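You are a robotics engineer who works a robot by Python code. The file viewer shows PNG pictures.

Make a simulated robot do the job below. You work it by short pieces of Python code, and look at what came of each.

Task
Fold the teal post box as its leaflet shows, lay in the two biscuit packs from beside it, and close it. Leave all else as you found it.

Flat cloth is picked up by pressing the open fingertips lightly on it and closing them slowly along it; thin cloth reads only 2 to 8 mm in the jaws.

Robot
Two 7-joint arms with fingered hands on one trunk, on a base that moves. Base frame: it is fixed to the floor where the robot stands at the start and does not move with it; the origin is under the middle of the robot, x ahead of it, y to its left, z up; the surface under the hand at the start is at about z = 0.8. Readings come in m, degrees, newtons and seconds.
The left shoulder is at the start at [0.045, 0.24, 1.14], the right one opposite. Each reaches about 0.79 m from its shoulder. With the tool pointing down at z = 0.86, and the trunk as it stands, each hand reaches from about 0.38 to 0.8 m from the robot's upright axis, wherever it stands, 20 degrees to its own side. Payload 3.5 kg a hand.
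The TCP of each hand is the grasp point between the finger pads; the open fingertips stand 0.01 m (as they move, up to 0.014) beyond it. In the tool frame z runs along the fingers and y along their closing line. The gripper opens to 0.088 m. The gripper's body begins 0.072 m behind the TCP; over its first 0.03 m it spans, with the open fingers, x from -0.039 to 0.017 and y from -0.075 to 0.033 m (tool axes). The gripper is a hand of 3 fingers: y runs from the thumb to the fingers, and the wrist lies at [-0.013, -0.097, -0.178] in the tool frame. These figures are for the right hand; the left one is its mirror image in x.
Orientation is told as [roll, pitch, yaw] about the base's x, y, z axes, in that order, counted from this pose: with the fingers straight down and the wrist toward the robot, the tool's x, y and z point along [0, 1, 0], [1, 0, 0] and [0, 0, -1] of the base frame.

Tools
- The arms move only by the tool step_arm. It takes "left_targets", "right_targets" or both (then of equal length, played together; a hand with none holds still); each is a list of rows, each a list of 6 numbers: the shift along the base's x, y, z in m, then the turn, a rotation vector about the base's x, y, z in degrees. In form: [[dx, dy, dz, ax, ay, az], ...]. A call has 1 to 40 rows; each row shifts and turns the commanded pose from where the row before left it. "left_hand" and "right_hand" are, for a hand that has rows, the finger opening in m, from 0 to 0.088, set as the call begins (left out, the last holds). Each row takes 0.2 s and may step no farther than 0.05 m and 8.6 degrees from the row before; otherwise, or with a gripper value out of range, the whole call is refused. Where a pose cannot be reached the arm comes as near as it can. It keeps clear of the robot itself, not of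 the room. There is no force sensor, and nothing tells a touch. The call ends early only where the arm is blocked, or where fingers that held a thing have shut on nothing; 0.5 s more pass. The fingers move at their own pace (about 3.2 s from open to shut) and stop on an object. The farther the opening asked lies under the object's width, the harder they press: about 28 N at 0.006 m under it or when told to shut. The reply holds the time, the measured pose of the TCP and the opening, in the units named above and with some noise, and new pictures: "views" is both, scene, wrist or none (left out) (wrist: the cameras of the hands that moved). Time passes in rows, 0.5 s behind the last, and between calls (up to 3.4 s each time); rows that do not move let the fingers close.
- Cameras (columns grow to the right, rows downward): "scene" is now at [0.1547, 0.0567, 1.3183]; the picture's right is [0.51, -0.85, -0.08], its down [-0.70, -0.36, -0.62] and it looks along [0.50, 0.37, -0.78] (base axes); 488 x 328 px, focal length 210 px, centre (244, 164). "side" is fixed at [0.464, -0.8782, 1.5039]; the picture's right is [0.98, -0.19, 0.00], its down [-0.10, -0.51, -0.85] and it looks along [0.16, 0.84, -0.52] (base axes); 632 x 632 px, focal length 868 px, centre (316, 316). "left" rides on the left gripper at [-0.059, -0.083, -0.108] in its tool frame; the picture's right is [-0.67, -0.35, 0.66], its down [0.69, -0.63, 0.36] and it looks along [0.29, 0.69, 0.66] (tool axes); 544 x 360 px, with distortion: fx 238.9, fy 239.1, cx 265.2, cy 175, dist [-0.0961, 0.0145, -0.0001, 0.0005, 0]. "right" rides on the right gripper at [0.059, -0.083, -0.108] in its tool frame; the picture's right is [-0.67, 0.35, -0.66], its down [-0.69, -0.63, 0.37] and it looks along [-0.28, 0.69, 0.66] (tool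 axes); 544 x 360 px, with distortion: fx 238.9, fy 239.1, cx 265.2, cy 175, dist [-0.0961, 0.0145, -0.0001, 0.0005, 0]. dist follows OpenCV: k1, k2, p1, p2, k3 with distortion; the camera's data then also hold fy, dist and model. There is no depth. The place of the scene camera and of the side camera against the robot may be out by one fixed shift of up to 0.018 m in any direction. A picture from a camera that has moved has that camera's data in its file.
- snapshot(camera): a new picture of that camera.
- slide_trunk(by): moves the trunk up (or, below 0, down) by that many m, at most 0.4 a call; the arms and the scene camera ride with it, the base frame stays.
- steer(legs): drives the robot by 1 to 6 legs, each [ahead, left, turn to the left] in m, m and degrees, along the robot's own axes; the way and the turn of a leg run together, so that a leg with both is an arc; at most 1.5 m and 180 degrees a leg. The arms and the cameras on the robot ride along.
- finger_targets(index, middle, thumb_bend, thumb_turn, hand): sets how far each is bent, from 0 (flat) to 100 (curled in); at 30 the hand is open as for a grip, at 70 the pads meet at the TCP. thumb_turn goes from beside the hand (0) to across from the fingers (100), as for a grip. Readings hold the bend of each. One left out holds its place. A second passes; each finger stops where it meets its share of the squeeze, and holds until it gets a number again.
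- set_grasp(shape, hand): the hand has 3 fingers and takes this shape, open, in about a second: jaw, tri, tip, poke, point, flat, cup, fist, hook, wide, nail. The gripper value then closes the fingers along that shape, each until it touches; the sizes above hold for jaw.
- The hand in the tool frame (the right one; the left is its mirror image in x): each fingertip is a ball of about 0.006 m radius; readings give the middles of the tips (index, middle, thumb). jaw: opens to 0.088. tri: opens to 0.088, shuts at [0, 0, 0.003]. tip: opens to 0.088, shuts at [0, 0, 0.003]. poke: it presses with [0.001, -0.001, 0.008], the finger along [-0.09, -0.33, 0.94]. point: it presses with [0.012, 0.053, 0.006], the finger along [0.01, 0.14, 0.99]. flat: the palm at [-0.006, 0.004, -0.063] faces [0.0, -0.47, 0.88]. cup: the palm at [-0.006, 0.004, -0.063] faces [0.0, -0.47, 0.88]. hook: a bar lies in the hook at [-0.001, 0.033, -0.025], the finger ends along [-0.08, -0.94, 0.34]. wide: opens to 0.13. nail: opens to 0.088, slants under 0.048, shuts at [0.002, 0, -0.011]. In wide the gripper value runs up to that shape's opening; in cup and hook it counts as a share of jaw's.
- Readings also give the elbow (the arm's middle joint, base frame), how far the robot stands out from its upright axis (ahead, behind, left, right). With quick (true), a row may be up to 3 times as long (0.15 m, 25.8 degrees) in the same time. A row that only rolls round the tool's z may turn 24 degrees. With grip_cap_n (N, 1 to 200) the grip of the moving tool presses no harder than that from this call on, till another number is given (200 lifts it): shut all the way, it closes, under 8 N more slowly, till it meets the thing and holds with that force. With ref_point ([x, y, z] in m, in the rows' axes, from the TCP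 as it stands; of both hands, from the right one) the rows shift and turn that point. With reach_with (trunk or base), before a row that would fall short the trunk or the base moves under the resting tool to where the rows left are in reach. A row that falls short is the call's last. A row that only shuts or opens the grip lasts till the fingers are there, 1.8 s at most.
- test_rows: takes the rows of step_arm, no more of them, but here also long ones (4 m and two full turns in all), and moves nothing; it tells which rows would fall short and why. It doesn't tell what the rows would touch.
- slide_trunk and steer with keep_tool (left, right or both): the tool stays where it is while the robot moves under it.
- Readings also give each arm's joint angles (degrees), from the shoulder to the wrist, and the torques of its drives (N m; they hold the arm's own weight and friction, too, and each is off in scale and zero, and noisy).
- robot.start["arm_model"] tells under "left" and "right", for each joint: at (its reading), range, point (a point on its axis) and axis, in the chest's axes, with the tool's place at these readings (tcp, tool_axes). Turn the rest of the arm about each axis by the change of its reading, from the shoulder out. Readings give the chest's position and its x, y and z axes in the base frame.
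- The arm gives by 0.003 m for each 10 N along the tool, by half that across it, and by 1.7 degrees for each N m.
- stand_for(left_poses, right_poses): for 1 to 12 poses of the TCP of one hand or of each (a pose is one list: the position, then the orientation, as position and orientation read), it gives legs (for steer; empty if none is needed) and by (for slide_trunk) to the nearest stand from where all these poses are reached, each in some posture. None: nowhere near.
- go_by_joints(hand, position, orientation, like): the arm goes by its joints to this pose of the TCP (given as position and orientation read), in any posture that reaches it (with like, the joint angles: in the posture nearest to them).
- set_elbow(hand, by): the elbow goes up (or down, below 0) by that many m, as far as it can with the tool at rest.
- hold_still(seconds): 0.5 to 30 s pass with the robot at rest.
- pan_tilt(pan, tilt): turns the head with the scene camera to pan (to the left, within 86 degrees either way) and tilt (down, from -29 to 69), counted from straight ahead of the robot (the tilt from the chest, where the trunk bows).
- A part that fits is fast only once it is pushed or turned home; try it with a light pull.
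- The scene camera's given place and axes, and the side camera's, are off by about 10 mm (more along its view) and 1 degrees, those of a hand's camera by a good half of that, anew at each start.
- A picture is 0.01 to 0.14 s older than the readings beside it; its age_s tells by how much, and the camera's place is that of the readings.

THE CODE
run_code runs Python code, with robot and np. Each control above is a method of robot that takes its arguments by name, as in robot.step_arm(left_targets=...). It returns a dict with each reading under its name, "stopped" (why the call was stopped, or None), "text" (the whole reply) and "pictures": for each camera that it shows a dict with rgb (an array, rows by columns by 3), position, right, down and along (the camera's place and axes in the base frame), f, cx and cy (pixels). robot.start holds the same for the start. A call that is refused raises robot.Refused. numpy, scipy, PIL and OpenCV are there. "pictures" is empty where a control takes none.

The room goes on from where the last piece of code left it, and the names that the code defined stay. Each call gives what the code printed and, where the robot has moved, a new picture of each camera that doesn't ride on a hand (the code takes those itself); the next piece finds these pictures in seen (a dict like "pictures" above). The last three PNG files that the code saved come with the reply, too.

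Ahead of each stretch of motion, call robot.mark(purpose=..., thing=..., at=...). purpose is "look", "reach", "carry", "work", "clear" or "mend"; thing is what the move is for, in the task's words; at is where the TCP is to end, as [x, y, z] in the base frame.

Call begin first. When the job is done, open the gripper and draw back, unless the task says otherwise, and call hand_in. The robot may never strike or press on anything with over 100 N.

Request:
begin()

```text
The code runs in /workdir/runs/start0.
time: 0.0
left_position: [0.3512, 0.4375, 0.952]
left_orientation: [-0.1, 0.0, -0.2]
left_width: 0.0874
left_shape: jaw
left_bend: [30.0, 30.0, 30.0, 97.0]
left_fingertips: [[-0.0046, 0.0484, 0.0013], [0.0082, 0.0497, 0.0031], [0.0, -0.0498, 0.0007]]
left_joint angles: [-29.5, 73.4, 39.8, 131.3, 90.6, -76.1, 46.3]
left_joint torques: [2.09, 7.58, 5.39, 0.54, -0.02, 0.29, 0.06]
left_elbow: [-0.0199, 0.5332, 1.0866]
right_position: [0.4039, 0.0041, 0.9669]
right_orientation: [-0.1, 0.1, 0.0]
right_width: 0.0878
right_shape: jaw
right_bend: [30.0, 30.0, 30.0, 97.0]
right_fingertips: [[0.0045, 0.0489, 0.0028], [-0.009, 0.0497, 0.0031], [0.0005, -0.0503, 0.001]]
right_joint angles: [113.0, 37.3, -92.7, 125.7, -148.2, 99.4, -92.8]
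right_joint torques: [12.36, 2.05, 6.77, -2.12, -0.47, -0.02, -0.05]
right_elbow: [0.3642, -0.2707, 1.2479]
trunk travel left (down, up): [-0.218, 0.237]
robot x, y, heading: [0.0007, -0.0041, -0.1]
stands out: [0.469, 0.23, 0.599, 0.341]
chest position: [0.0159, 0.0007, 1.1444]
chest axes: [[0.9887, -0.0002, -0.1501], [0.0, 1.0, -0.0012], [0.1501, 0.0012, 0.9887]]
head pan, tilt: [31.4, 44.1]
at 0 s; pictures: scene, side
```

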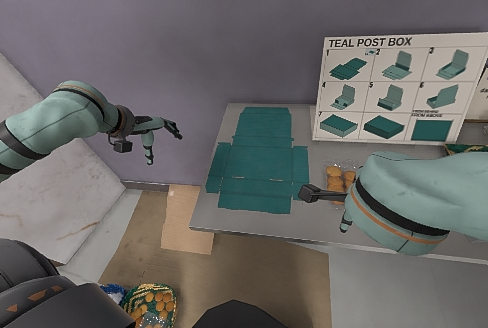

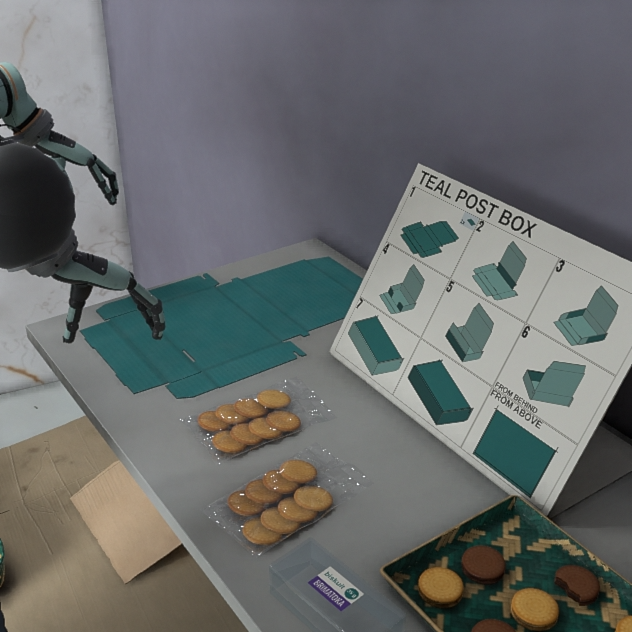

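```python
from PIL import Image
import cv2
print(robot.start.keys())
P=robot.start['pictures']
for k,v in P.items():
    print(k,{a:b for a,b in v.items() if a!='rgb'})
def save(a,name,box=None,s=1):
    im=Image.fromarray(a)
    if box: im=im.crop(box)
    im=im.resize((int(im.width*s),int(im.height*s)),Image.LANCZOS); im.save(name)
save(P['side']['rgb'],'a.png',(320,150,632,520),3.5)
save(P['scene']['rgb'],'b.png',(305,25,488,155),6)
save(P['side']['rgb'],'c.png',(60,230,380,420),4)
print(robot.start['arm_model'])
```

```text
dict_keys(['stopped', 'text', 'time', 'left_position', 'left_orientation', 'left_width', 'left_shape', 'left_bend', 'left_fingertips', 'left_joint angles', 'left_joint torques', 'left_elbow', 'right_position', 'right_orientation', 'right_width', 'right_shape', 'right_bend', 'right_fingertips', 'right_joint angles', 'right_joint torques', 'right_elbow', 'trunk travel left (down, up)', 'robot x, y, heading', 'stands out', 'chest position', 'chest axes', 'head pan, tilt', 'pictures', 'arm_model'])
scene {'position': array([0.1547, 0.0567, 1.3183]), 'right': array([ 0.5145, -0.854 , -0.077 ]), 'down': array([-0.6957, -0.3632, -0.6198]), 'along': array([ 0.5013,  0.3725, -0.781 ]), 'f': 209.7, 'cx': 244.0, 'cy': 164.0, 'age_s': 0.029}
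right {'position': array([0.3226, 0.0622, 1.0764]), 'right': array([ 0.3507, -0.6702,  0.6541]), 'down': array([-0.6298, -0.6857, -0.3649]), 'along': array([ 0.6931, -0.284 , -0.6626]), 'f': 238.9, 'cx': 265.2, 'cy': 175.0, 'fy': 239.1, 'dist': array([-0.0961,  0.0145, -0.0001,  0.0005,  0.    ]), 'model': 'radial', 'age_s': 0.029}
left {'position': array([0.2693, 0.3787, 1.0604]), 'right': array([-0.3499, -0.6706, -0.654 ]), 'down': array([-0.6285,  0.6858, -0.3671]), 'along': array([ 0.6948,  0.2826, -0.6615]), 'f': 238.9, 'cx': 265.2, 'cy': 175.0, 'fy': 239.1, 'dist': array([-0.0961,  0.0145, -0.0001,  0.0005,  0.    ]), 'model': 'radial', 'age_s': 0.031}
side {'position': array([ 0.464 , -0.8782,  1.5039]), 'right': array([ 0.9818, -0.1901,  0.    ]), 'down': array([-0.0988, -0.5105, -0.8542]), 'along': array([ 0.1624,  0.8386, -0.5199]), 'f': 868.2, 'cx': 316.0, 'cy': 316.0, 'age_s': 0.022}
{'left': {'at': [-29.47, 73.36, 39.79, 131.32, 90.63, -76.1, 46.32], 'range': [[-66.0, 170.0], [-23.0, 147.0], [-147.0, 147.0], [2.0, 144.0], [-164.0, 164.0], [-164.0, 164.0], [-172.0, 172.0]], 'point': [[0.0384, 0.1716, -0.0028], [0.0286, 0.2382, -0.0003], [0.0039, 0.3229, -0.0199], [-0.0269, 0.5295, -0.0602], [0.0653, 0.5209, -0.0353], [0.2362, 0.4467, 0.0201], [0.2756, 0.4467, -0.0184]], 'axis': [[0.0007, -0.955, -0.2967], [0.8714, 0.1461, -0.4683], [0.2737, -0.9371, 0.2168], [0.2448, -0.1502, -0.9579], [-0.8793, 0.382, -0.2845], [-0.796, -0.5971, -0.0998], [-0.7156, -0.0004, 0.6985]], 'slides': [False, False, False, False, False, False, False], 'tcp': [0.3588, 0.4341, -0.1411], 'tool_axes': [[0.001, 1.0, 0.0017], [0.9885, -0.0013, 0.1511], [0.1511, 0.0015, -0.9885]]}, 'right': {'at': [113.04, 37.33, -92.71, 125.66, -148.17, 99.35, -92.84], 'range': [[-66.0, 170.0], [-23.0, 147.0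], [-147.0, 147.0], [2.0, 144.0], [-164.0, 164.0], [-164.0, 164.0], [-172.0, 172.0]], 'point': [[0.0385, -0.1744, -0.0033], [0.0568, -0.2336, 0.0232], [0.1347, -0.2536, 0.0642], [0.3264, -0.2735, 0.1545], [0.3311, -0.1827, 0.1237], [0.2863, -0.0119, 0.0425], [0.3256, -0.0118, 0.0041]], 'axis': [[-0.0003, -0.9557, 0.2944], [0.393, -0.2708, -0.8787], [0.8632, -0.2208, 0.4541], [-0.3776, 0.3148, 0.8708], [-0.2309, 0.8787, -0.4178], [-0.2472, 0.0441, -0.968], [0.7149, 0.0015, -0.6992]], 'slides': [False, False, False, False, False, False, False], 'tcp': [0.4087, 0.0011, -0.1187], 'tool_axes': [[-0.0007, 1.0, 0.0014], [0.9887, 0.0005, 0.1501], [0.1501, 0.0015, -0.9887]]}}
at 0 s; pictures: a.png, b.png, c.png
```

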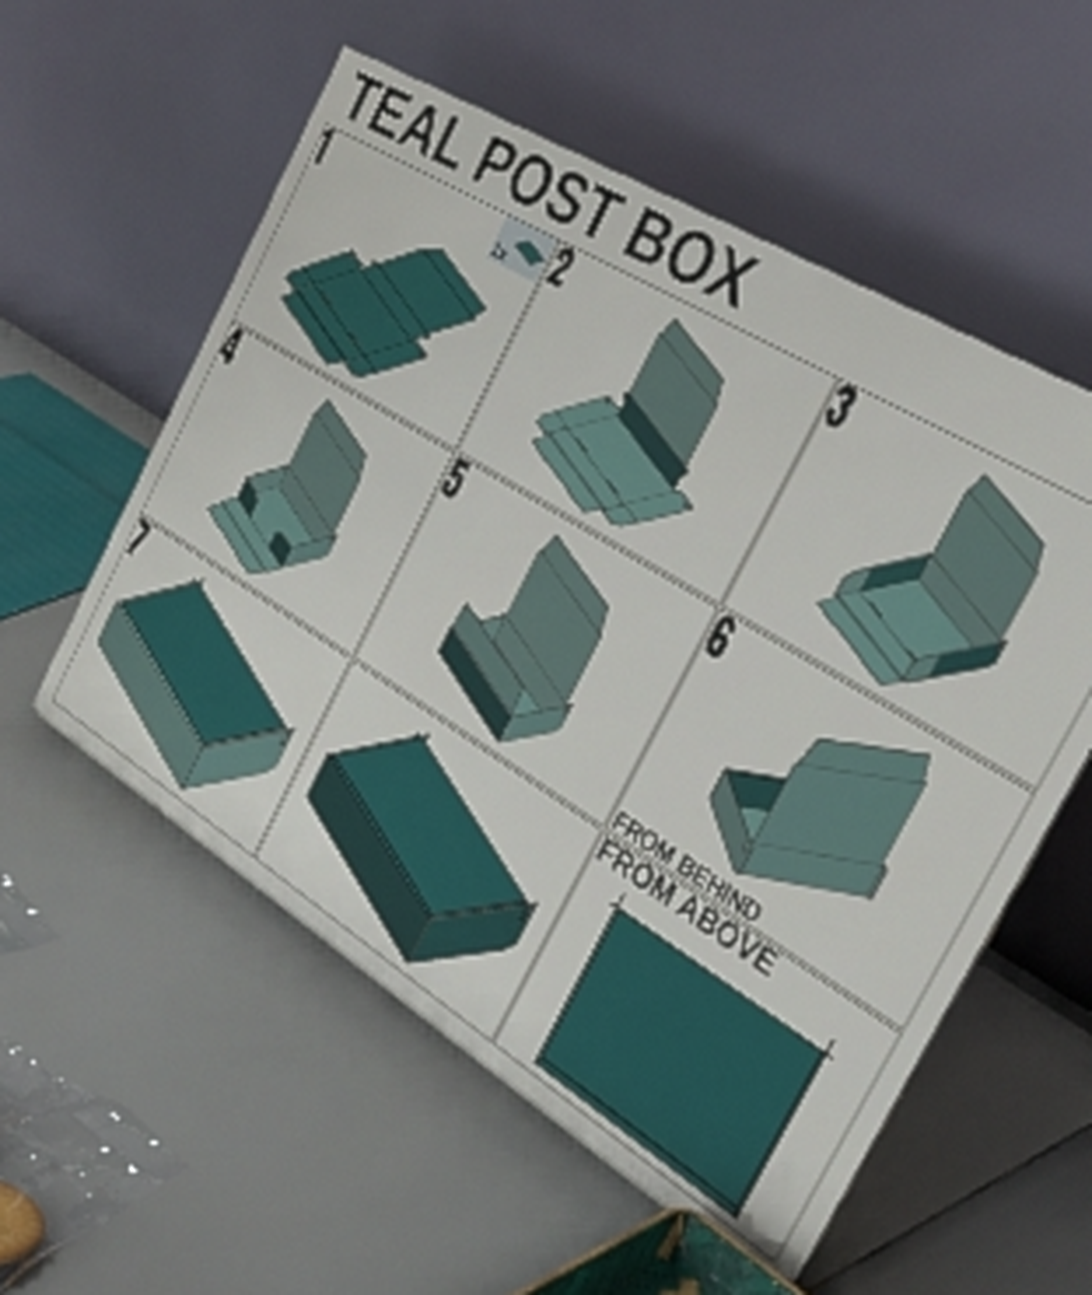

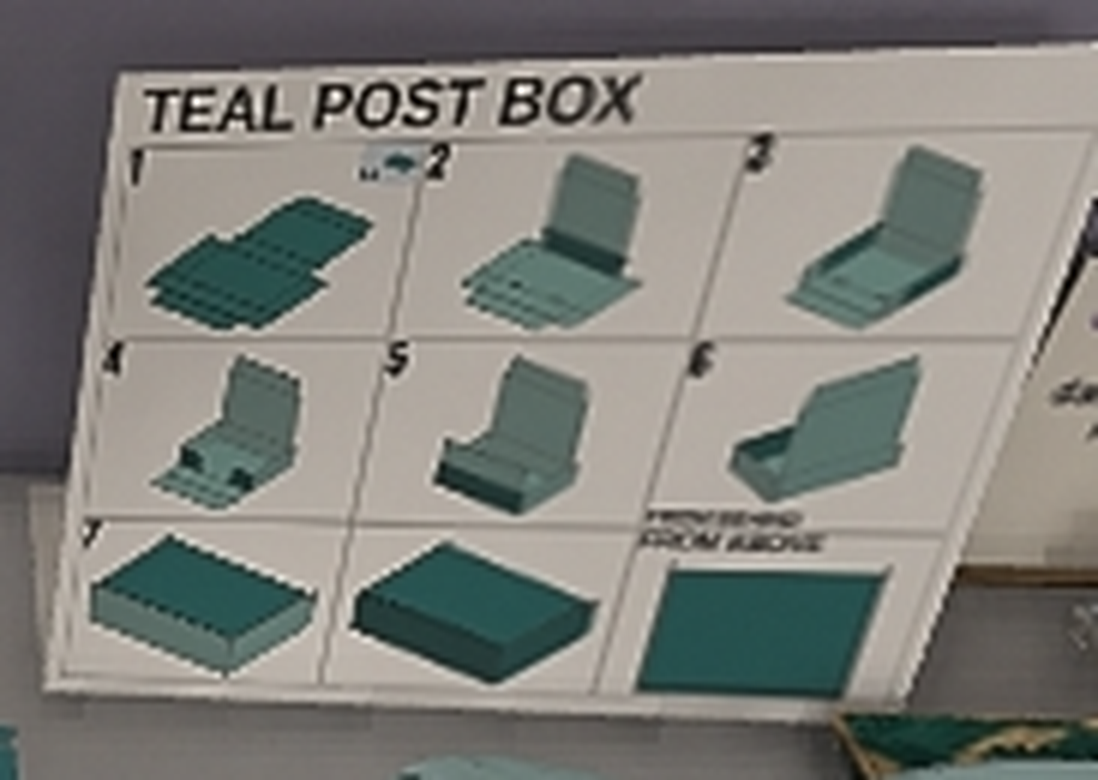

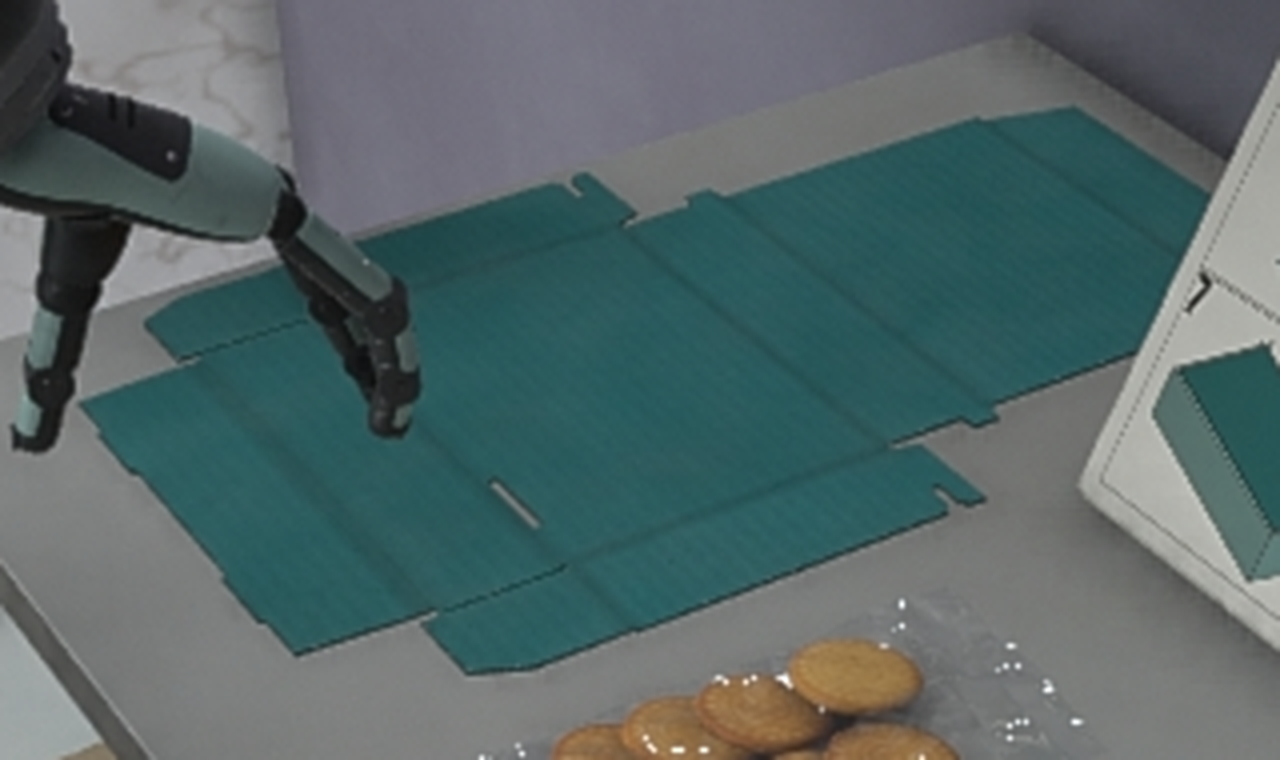

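```python
def snap(c,n=1):
    acc=None
    for i in range(n):
        r=robot.snapshot(camera=c); p=r['pictures'][c]
        acc=p['rgb'].astype(float) if acc is None else acc+p['rgb']
    p=dict(p); p['rgb']=(acc/n).round().astype(np.uint8); p['f32']=(acc/n).astype(np.float32)
    global last; last=r
    return p
S0={c:snap(c,6) for c in ['side','scene','left','right']}
print(last['time'])
save(S0['left']['rgb'],'a.png',None,2)
save(S0['right']['rgb'],'b.png',None,2)
# leaflet rectification from the side
src=np.float32([[320+326/3.5,150+125/3.5],[320+838/3.5,150+379/3.5],[320+496/3.5,150+1040/3.5],[320+54/3.5,150+703/3.5]])
dst=np.float32([[20,20],[1020,20],[1020,1160],[20,1160]])
H=cv2.getPerspectiveTransform(src,dst)
L=cv2.warpPerspective(S0['side']['rgb'],H,(1540,1180),flags=cv2.INTER_LANCZOS4)
save(L,'c.png')
```

```text
Traceback (most recent call last):
  File "code2", line 11, in <module>
    print(last['time'])
          ~~~~^^^^^^^^
KeyError: 'time'
at 0 s; pictures: none, as the robot has not moved
```

```python
print(last.keys(), last['text'])
save(S0['left']['rgb'],'a.png',None,2)
save(S0['right']['rgb'],'b.png',None,2)
src=np.float32([[320+326/3.5,150+125/3.5],[320+838/3.5,150+379/3.5],[320+496/3.5,150+1040/3.5],[320+54/3.5,150+703/3.5]])
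dst=np.float32([[20,20],[1020,20],[1020,1060],[20,1060]])
H=cv2.getPerspectiveTransform(src,dst)
L=cv2.warpPerspective(S0['side']['rgb'],H,(1540,1080),flags=cv2.INTER_LANCZOS4)
save(L,'c.png')
```

```text
dict_keys(['stopped', 'text', 'taken', 'pictures']) taken
at 0 s; pictures: a.png, b.png, c.png
```

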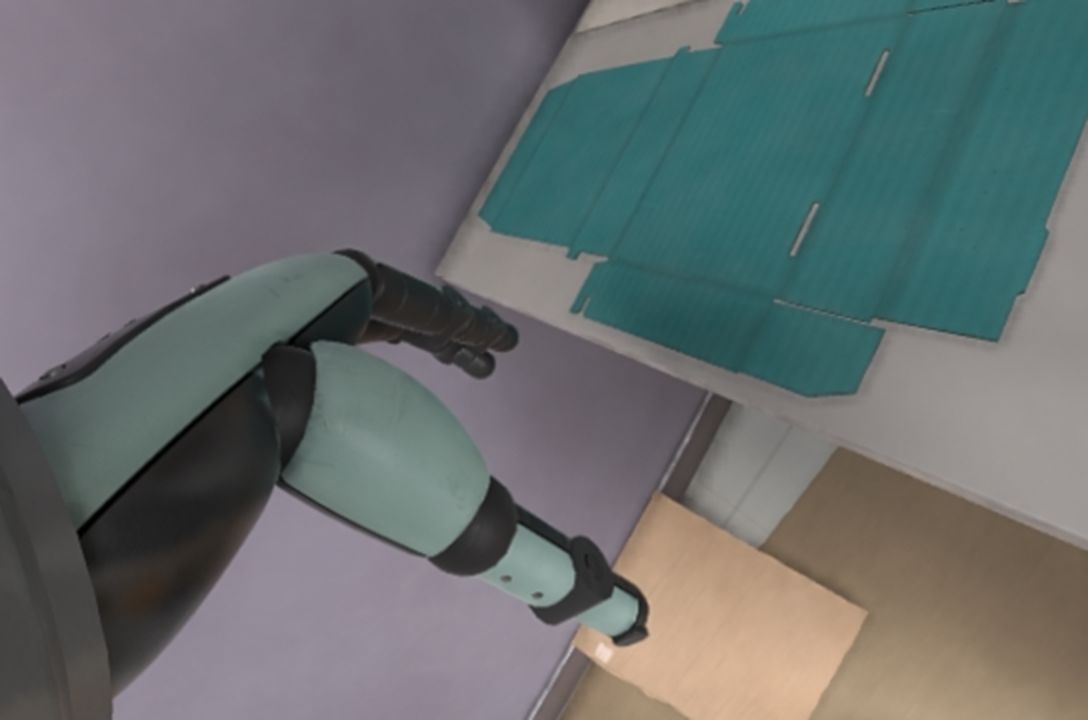

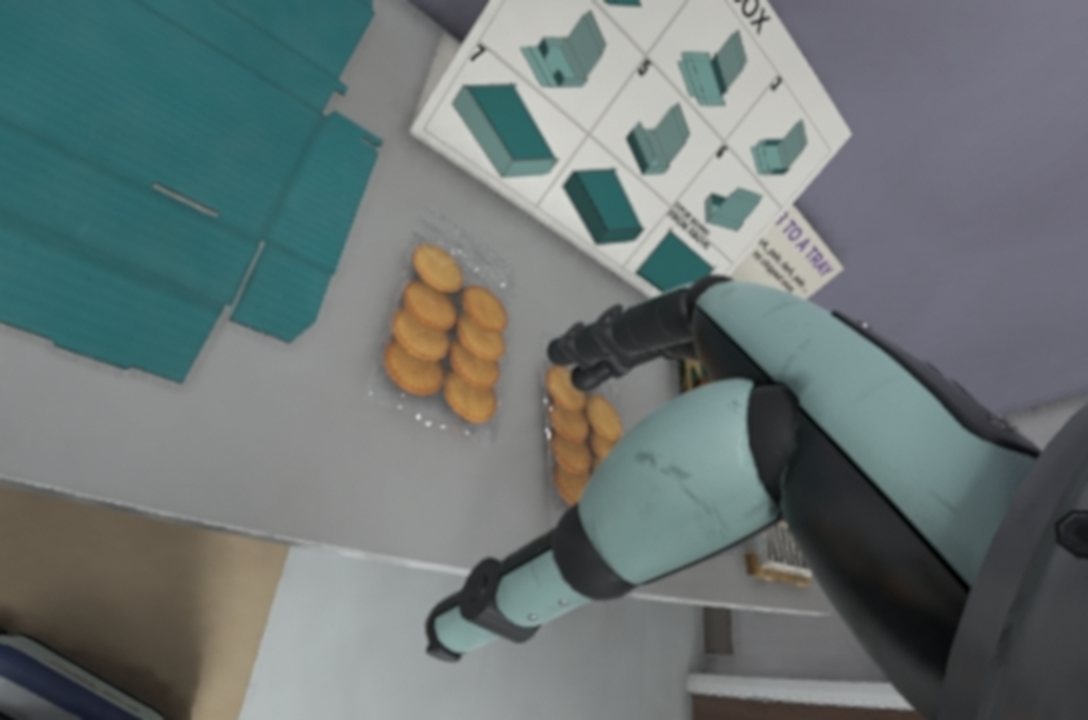

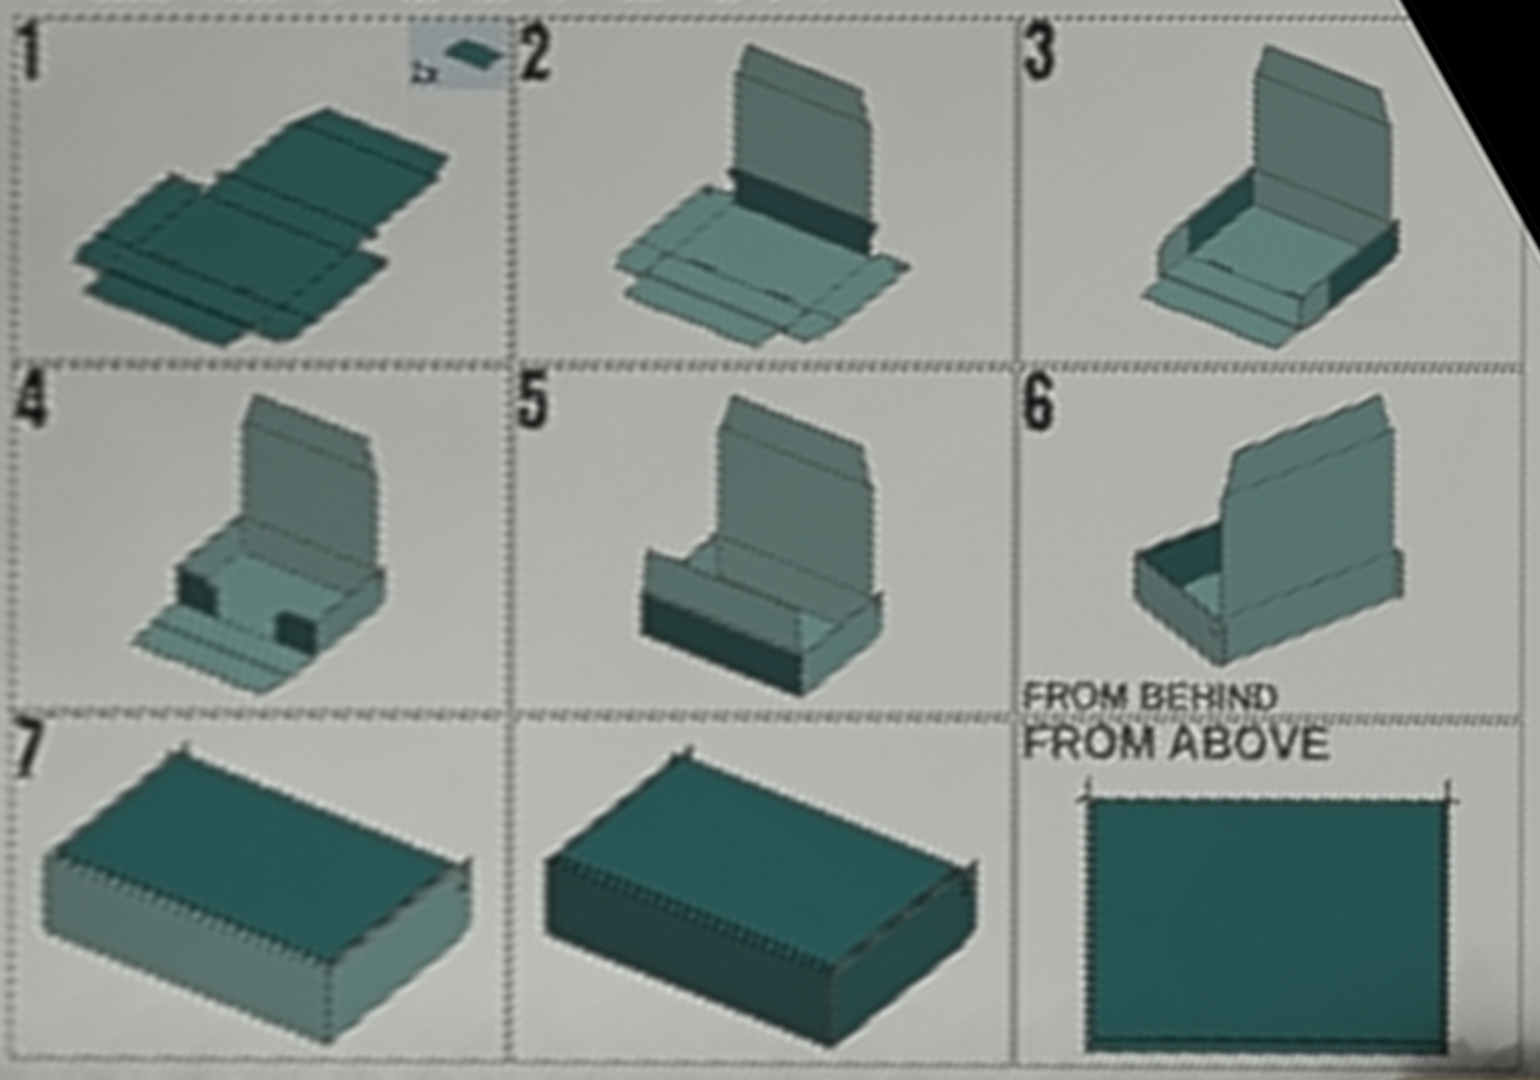

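```python
def proj(p,X):
    X=np.asarray(X,float); d=X-p['position']
    x=d@p['right']; y=d@p['down']; z=d@p['along']
    x=x/z; y=y/z
    if 'dist' in p:
        k1,k2,p1,p2,k3=p['dist']; r2=x*x+y*y
        s=1+k1*r2+k2*r2*r2+k3*r2**3
        x,y=x*s+2*p1*x*y+p2*(r2+2*x*x), y*s+p1*(r2+2*y*y)+2*p2*x*y
    u=p['f']*x+p['cx']; v=p.get('fy',p['f'])*y+p['cy']
    u=np.where(z>0,u,-1e4); v=np.where(z>0,v,-1e4)
    return np.stack([u,v],-1)
def ray(p,u,v):
    x=(u-p['cx'])/p['f']; y=(v-p['cy'])/p.get('fy',p['f'])
    if 'dist' in p:
        k1,k2,p1,p2,k3=p['dist']; x0,y0=x,y
        for i in range(30):
            r2=x*x+y*y; s=1+k1*r2+k2*r2*r2+k3*r2**3
            x,y=(x0-(2*p1*x*y+p2*(r2+2*x*x)))/s,(y0-(p1*(r2+2*y*y)+2*p2*x*y))/s
    d=x*p['right']+y*p['down']+p['along']; return d/np.linalg.norm(d)
def onz(p,u,v,z):
    d=ray(p,u,v); return p['position']+d*(z-p['position'][2])/d[2]
def ortho(p,z,x0,x1,y0,y1,res=0.0005):
    xs=np.arange(x1,x0,-res); ys=np.arange(y1,y0,-res)
    X,Y=np.meshgrid(xs,ys,indexing='ij')
    uv=proj(p,np.stack([X,Y,np.full_like(X,z)],-1)).astype(np.float32)-0.5
    return cv2.remap(p['rgb'],uv[...,0],uv[...,1],cv2.INTER_CUBIC)
def grid(im,x1,y1,res,step=0.05):
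    im=im.copy()
    h,w=im.shape[:2]
    for k in range(-40,40):
        v=k*step
        r=int(round((x1-v)/res)); c=int(round((y1-v)/res))
        if 0<=r<h: cv2.line(im,(0,r),(14,r),(255,255,0),1); cv2.putText(im,'%.2f'%v,(16,r+4),0,0.4,(255,255,0),1)
        if 0<=c<w: cv2.line(im,(c,0),(c,14),(255,255,0),1); cv2.putText(im,'%.2f'%v,(c-14,28),0,0.4,(255,255,0),1)
        for j in range(-40,40):
            c2=int(round((y1-j*step)/res))
            if 0<=r<h and 0<=c2<w: cv2.circle(im,(c2,r),1,(255,255,0),-1)
    return im
res=0.0008
ims=[grid(ortho(S0[c],0.8,0.28,0.95,-0.25,0.42,res),0.95,0.42,res) for c in ['side','scene','left','right']]
save(np.hstack(ims[:2]),'a.png'); save(np.hstack(ims[2:]),'b.png')
```

```text
at 0 s; pictures: a.png, b.png
```

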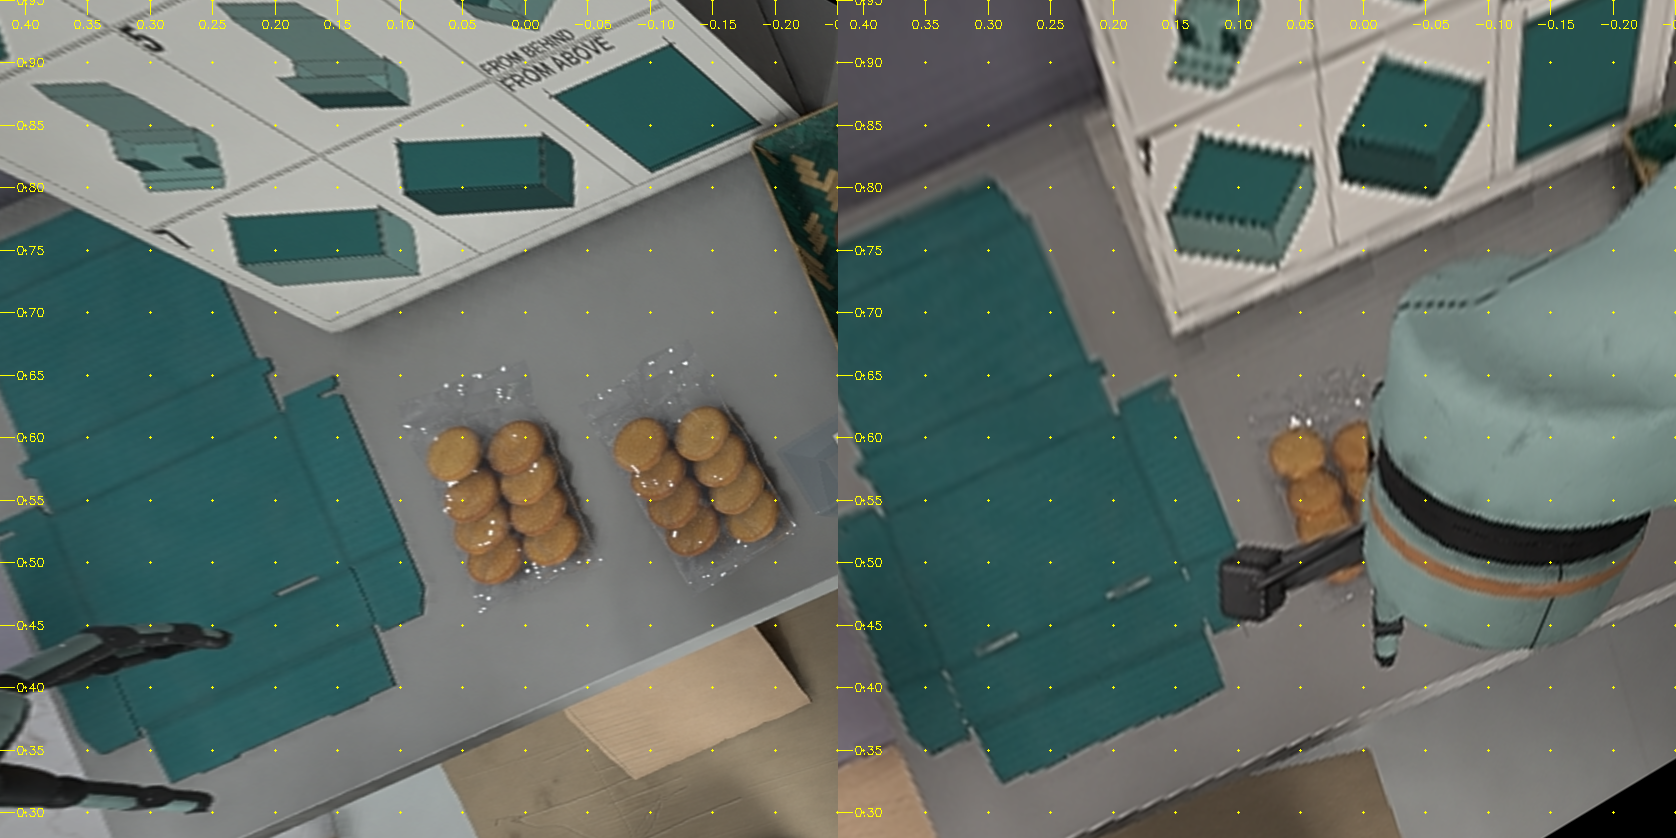

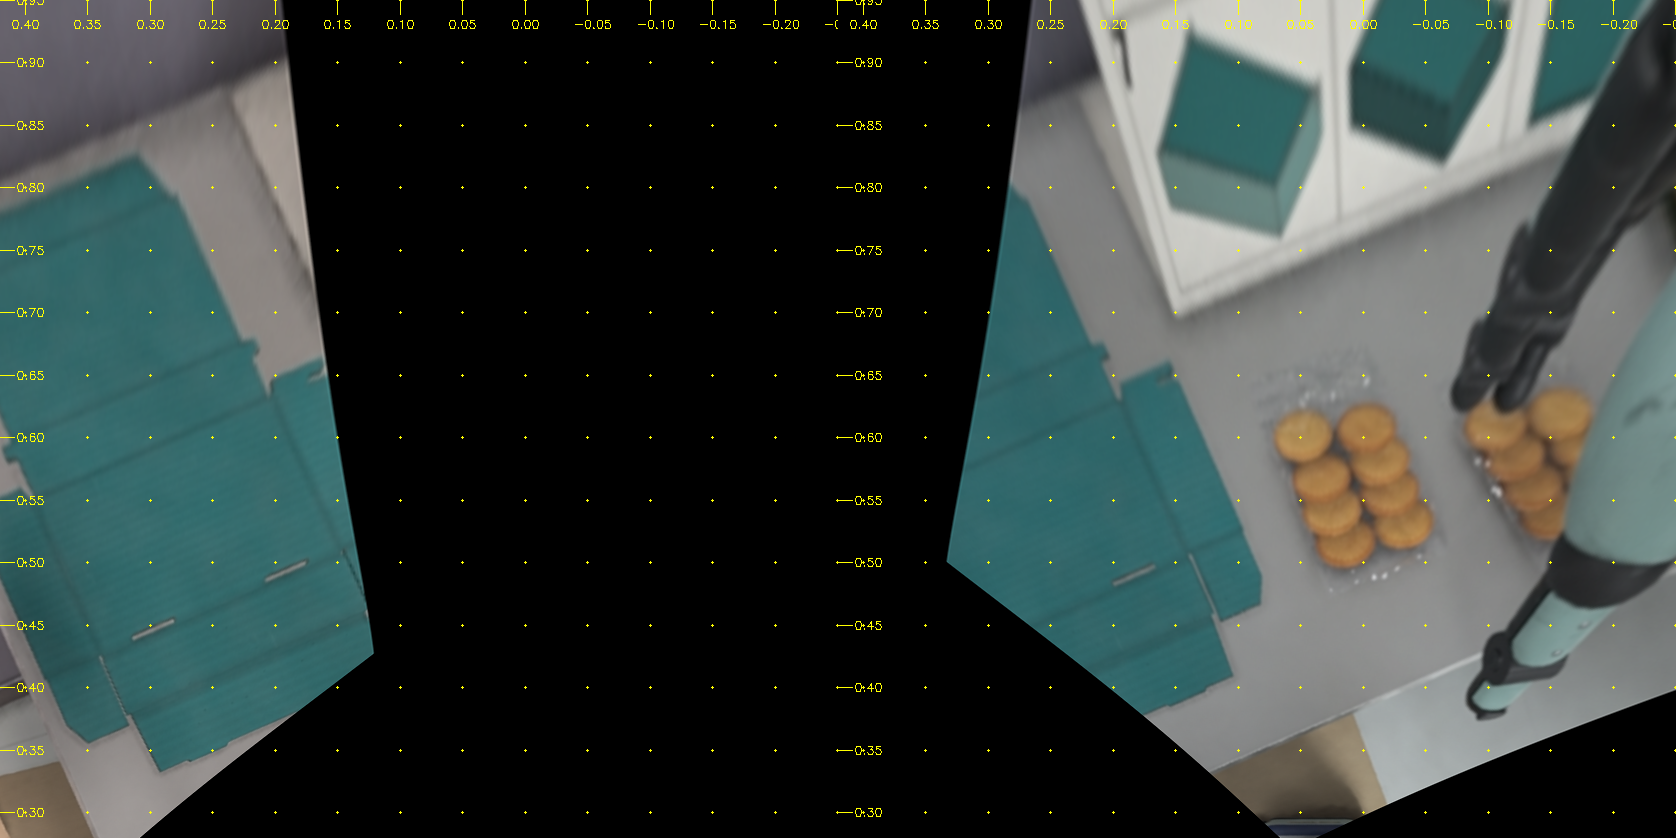

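```python
def Rz(a):
    a=np.radians(a); return np.array([[np.cos(a),-np.sin(a),0],[np.sin(a),np.cos(a),0],[0,0,1]])
def orthoF(p,O,yaw,u0,u1,v0,v1,res=0.0005,w=0):
    us=np.arange(u1,u0,-res); vs=np.arange(v1,v0,-res)
    U,V=np.meshgrid(us,vs,indexing='ij')
    X=np.stack([U,V,np.full_like(U,w)],-1)@Rz(yaw).T+O
    uv=proj(p,X).astype(np.float32)-0.5
    return cv2.remap(p['rgb'],uv[...,0],uv[...,1],cv2.INTER_CUBIC)
def enh(im,lo=20,hi=170):
    return np.clip((im.astype(float)-lo)/(hi-lo)*255,0,255).astype(np.uint8)
O=np.array([0.46,0.24,0.8]); yaw=22
res=0.0005
ims={c:grid(enh(orthoF(S0[c],O,yaw,-0.2,0.42,-0.21,0.21,res)),0.42,0.21,res) for c in ['side','scene','left','right']}
save(np.hstack([ims['side'],ims['scene']]),'a.png'); save(np.hstack([ims['left'],ims['right']]),'b.png')
```

```text
at 0 s; pictures: a.png, b.png
```

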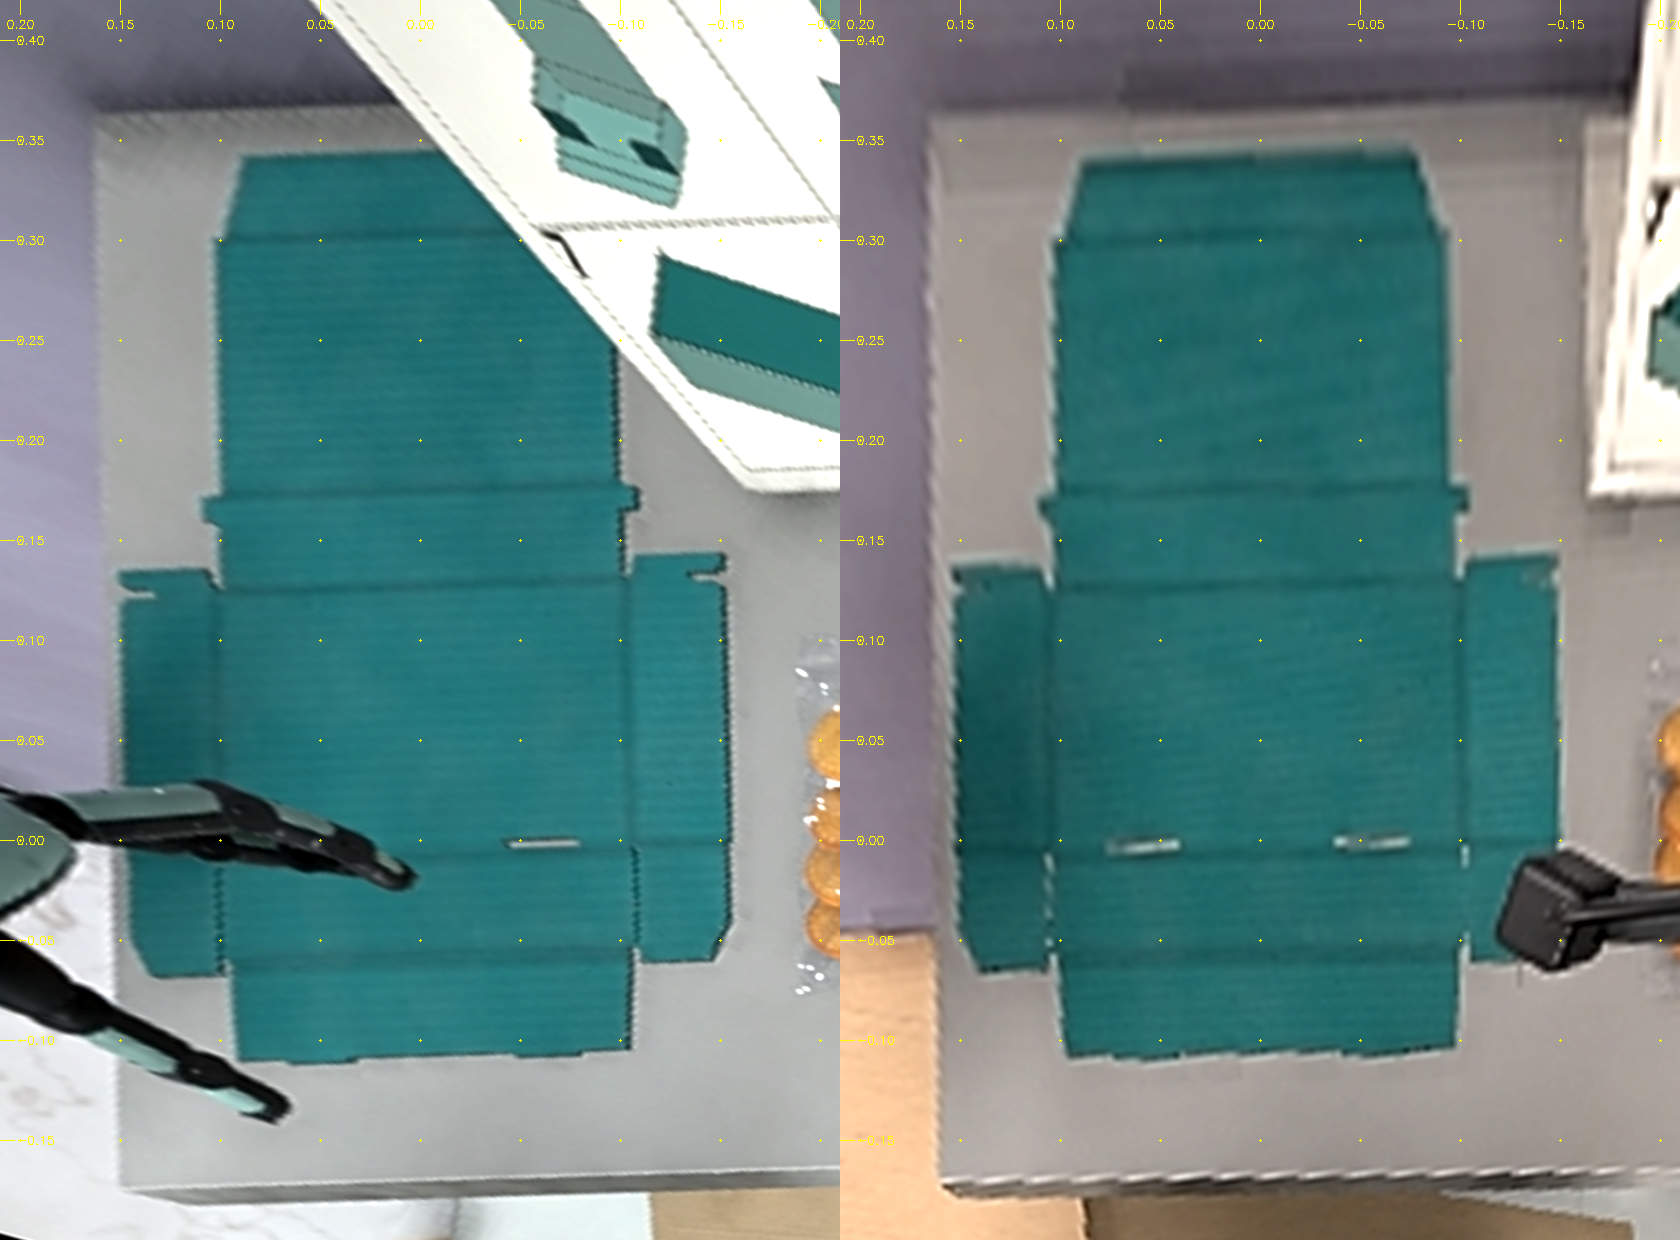

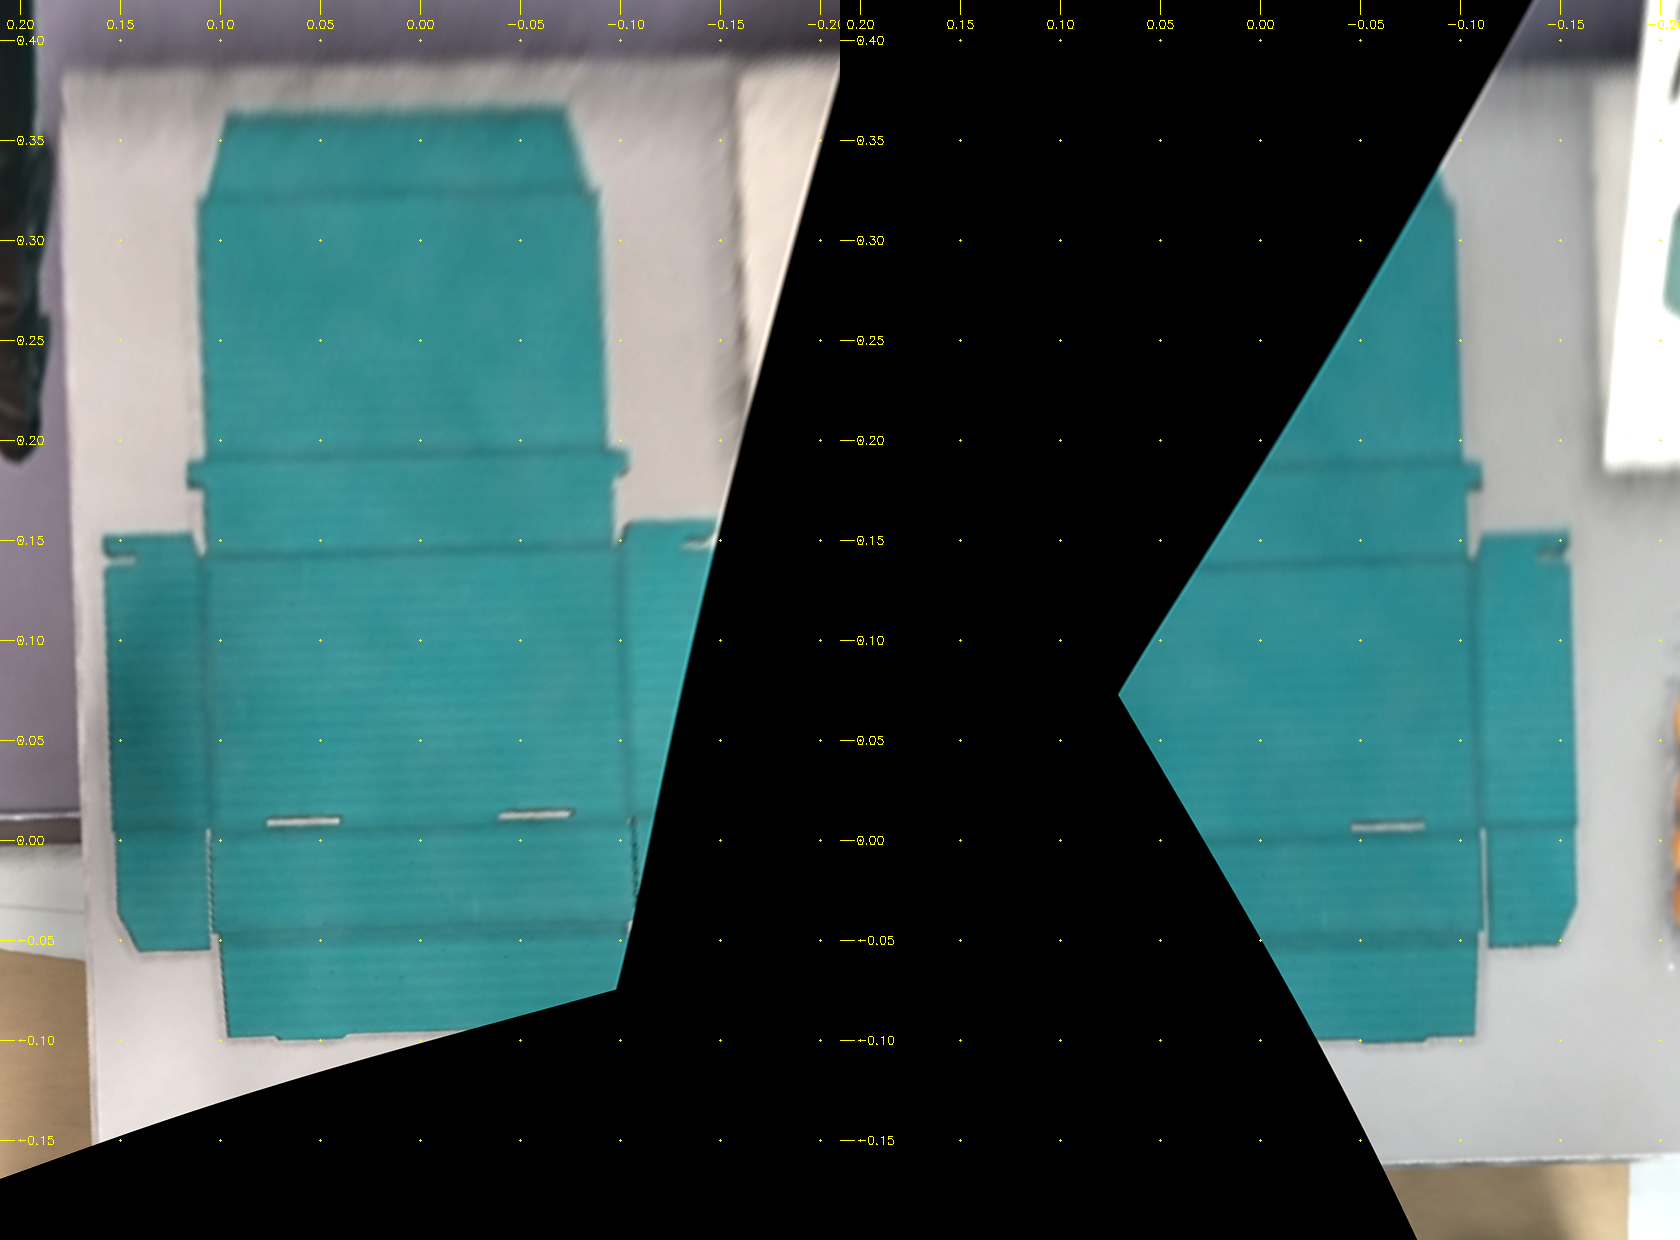

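```python
save(S0['side']['rgb'],'a.png',(0,50,200,360),4)
save(S0['left']['rgb'],'b.png',(150,110,350,340),5)
im1=enh(orthoF(S0['side'],O,23.2,0.10,0.2,-0.17,-0.07,0.0002))
im2=enh(orthoF(S0['side'],O,23.2,0.10,0.2,0.07,0.17,0.0002))
im3=enh(orthoF(S0['left'],O,23.2,0.11,0.21,0.07,0.17,0.0002),20,200)
save(np.hstack([im1[:500,:500],im2[:500,:500],im3[:500,:500]]),'c.png')
```

```text
at 0 s; pictures: a.png, b.png, c.png
```

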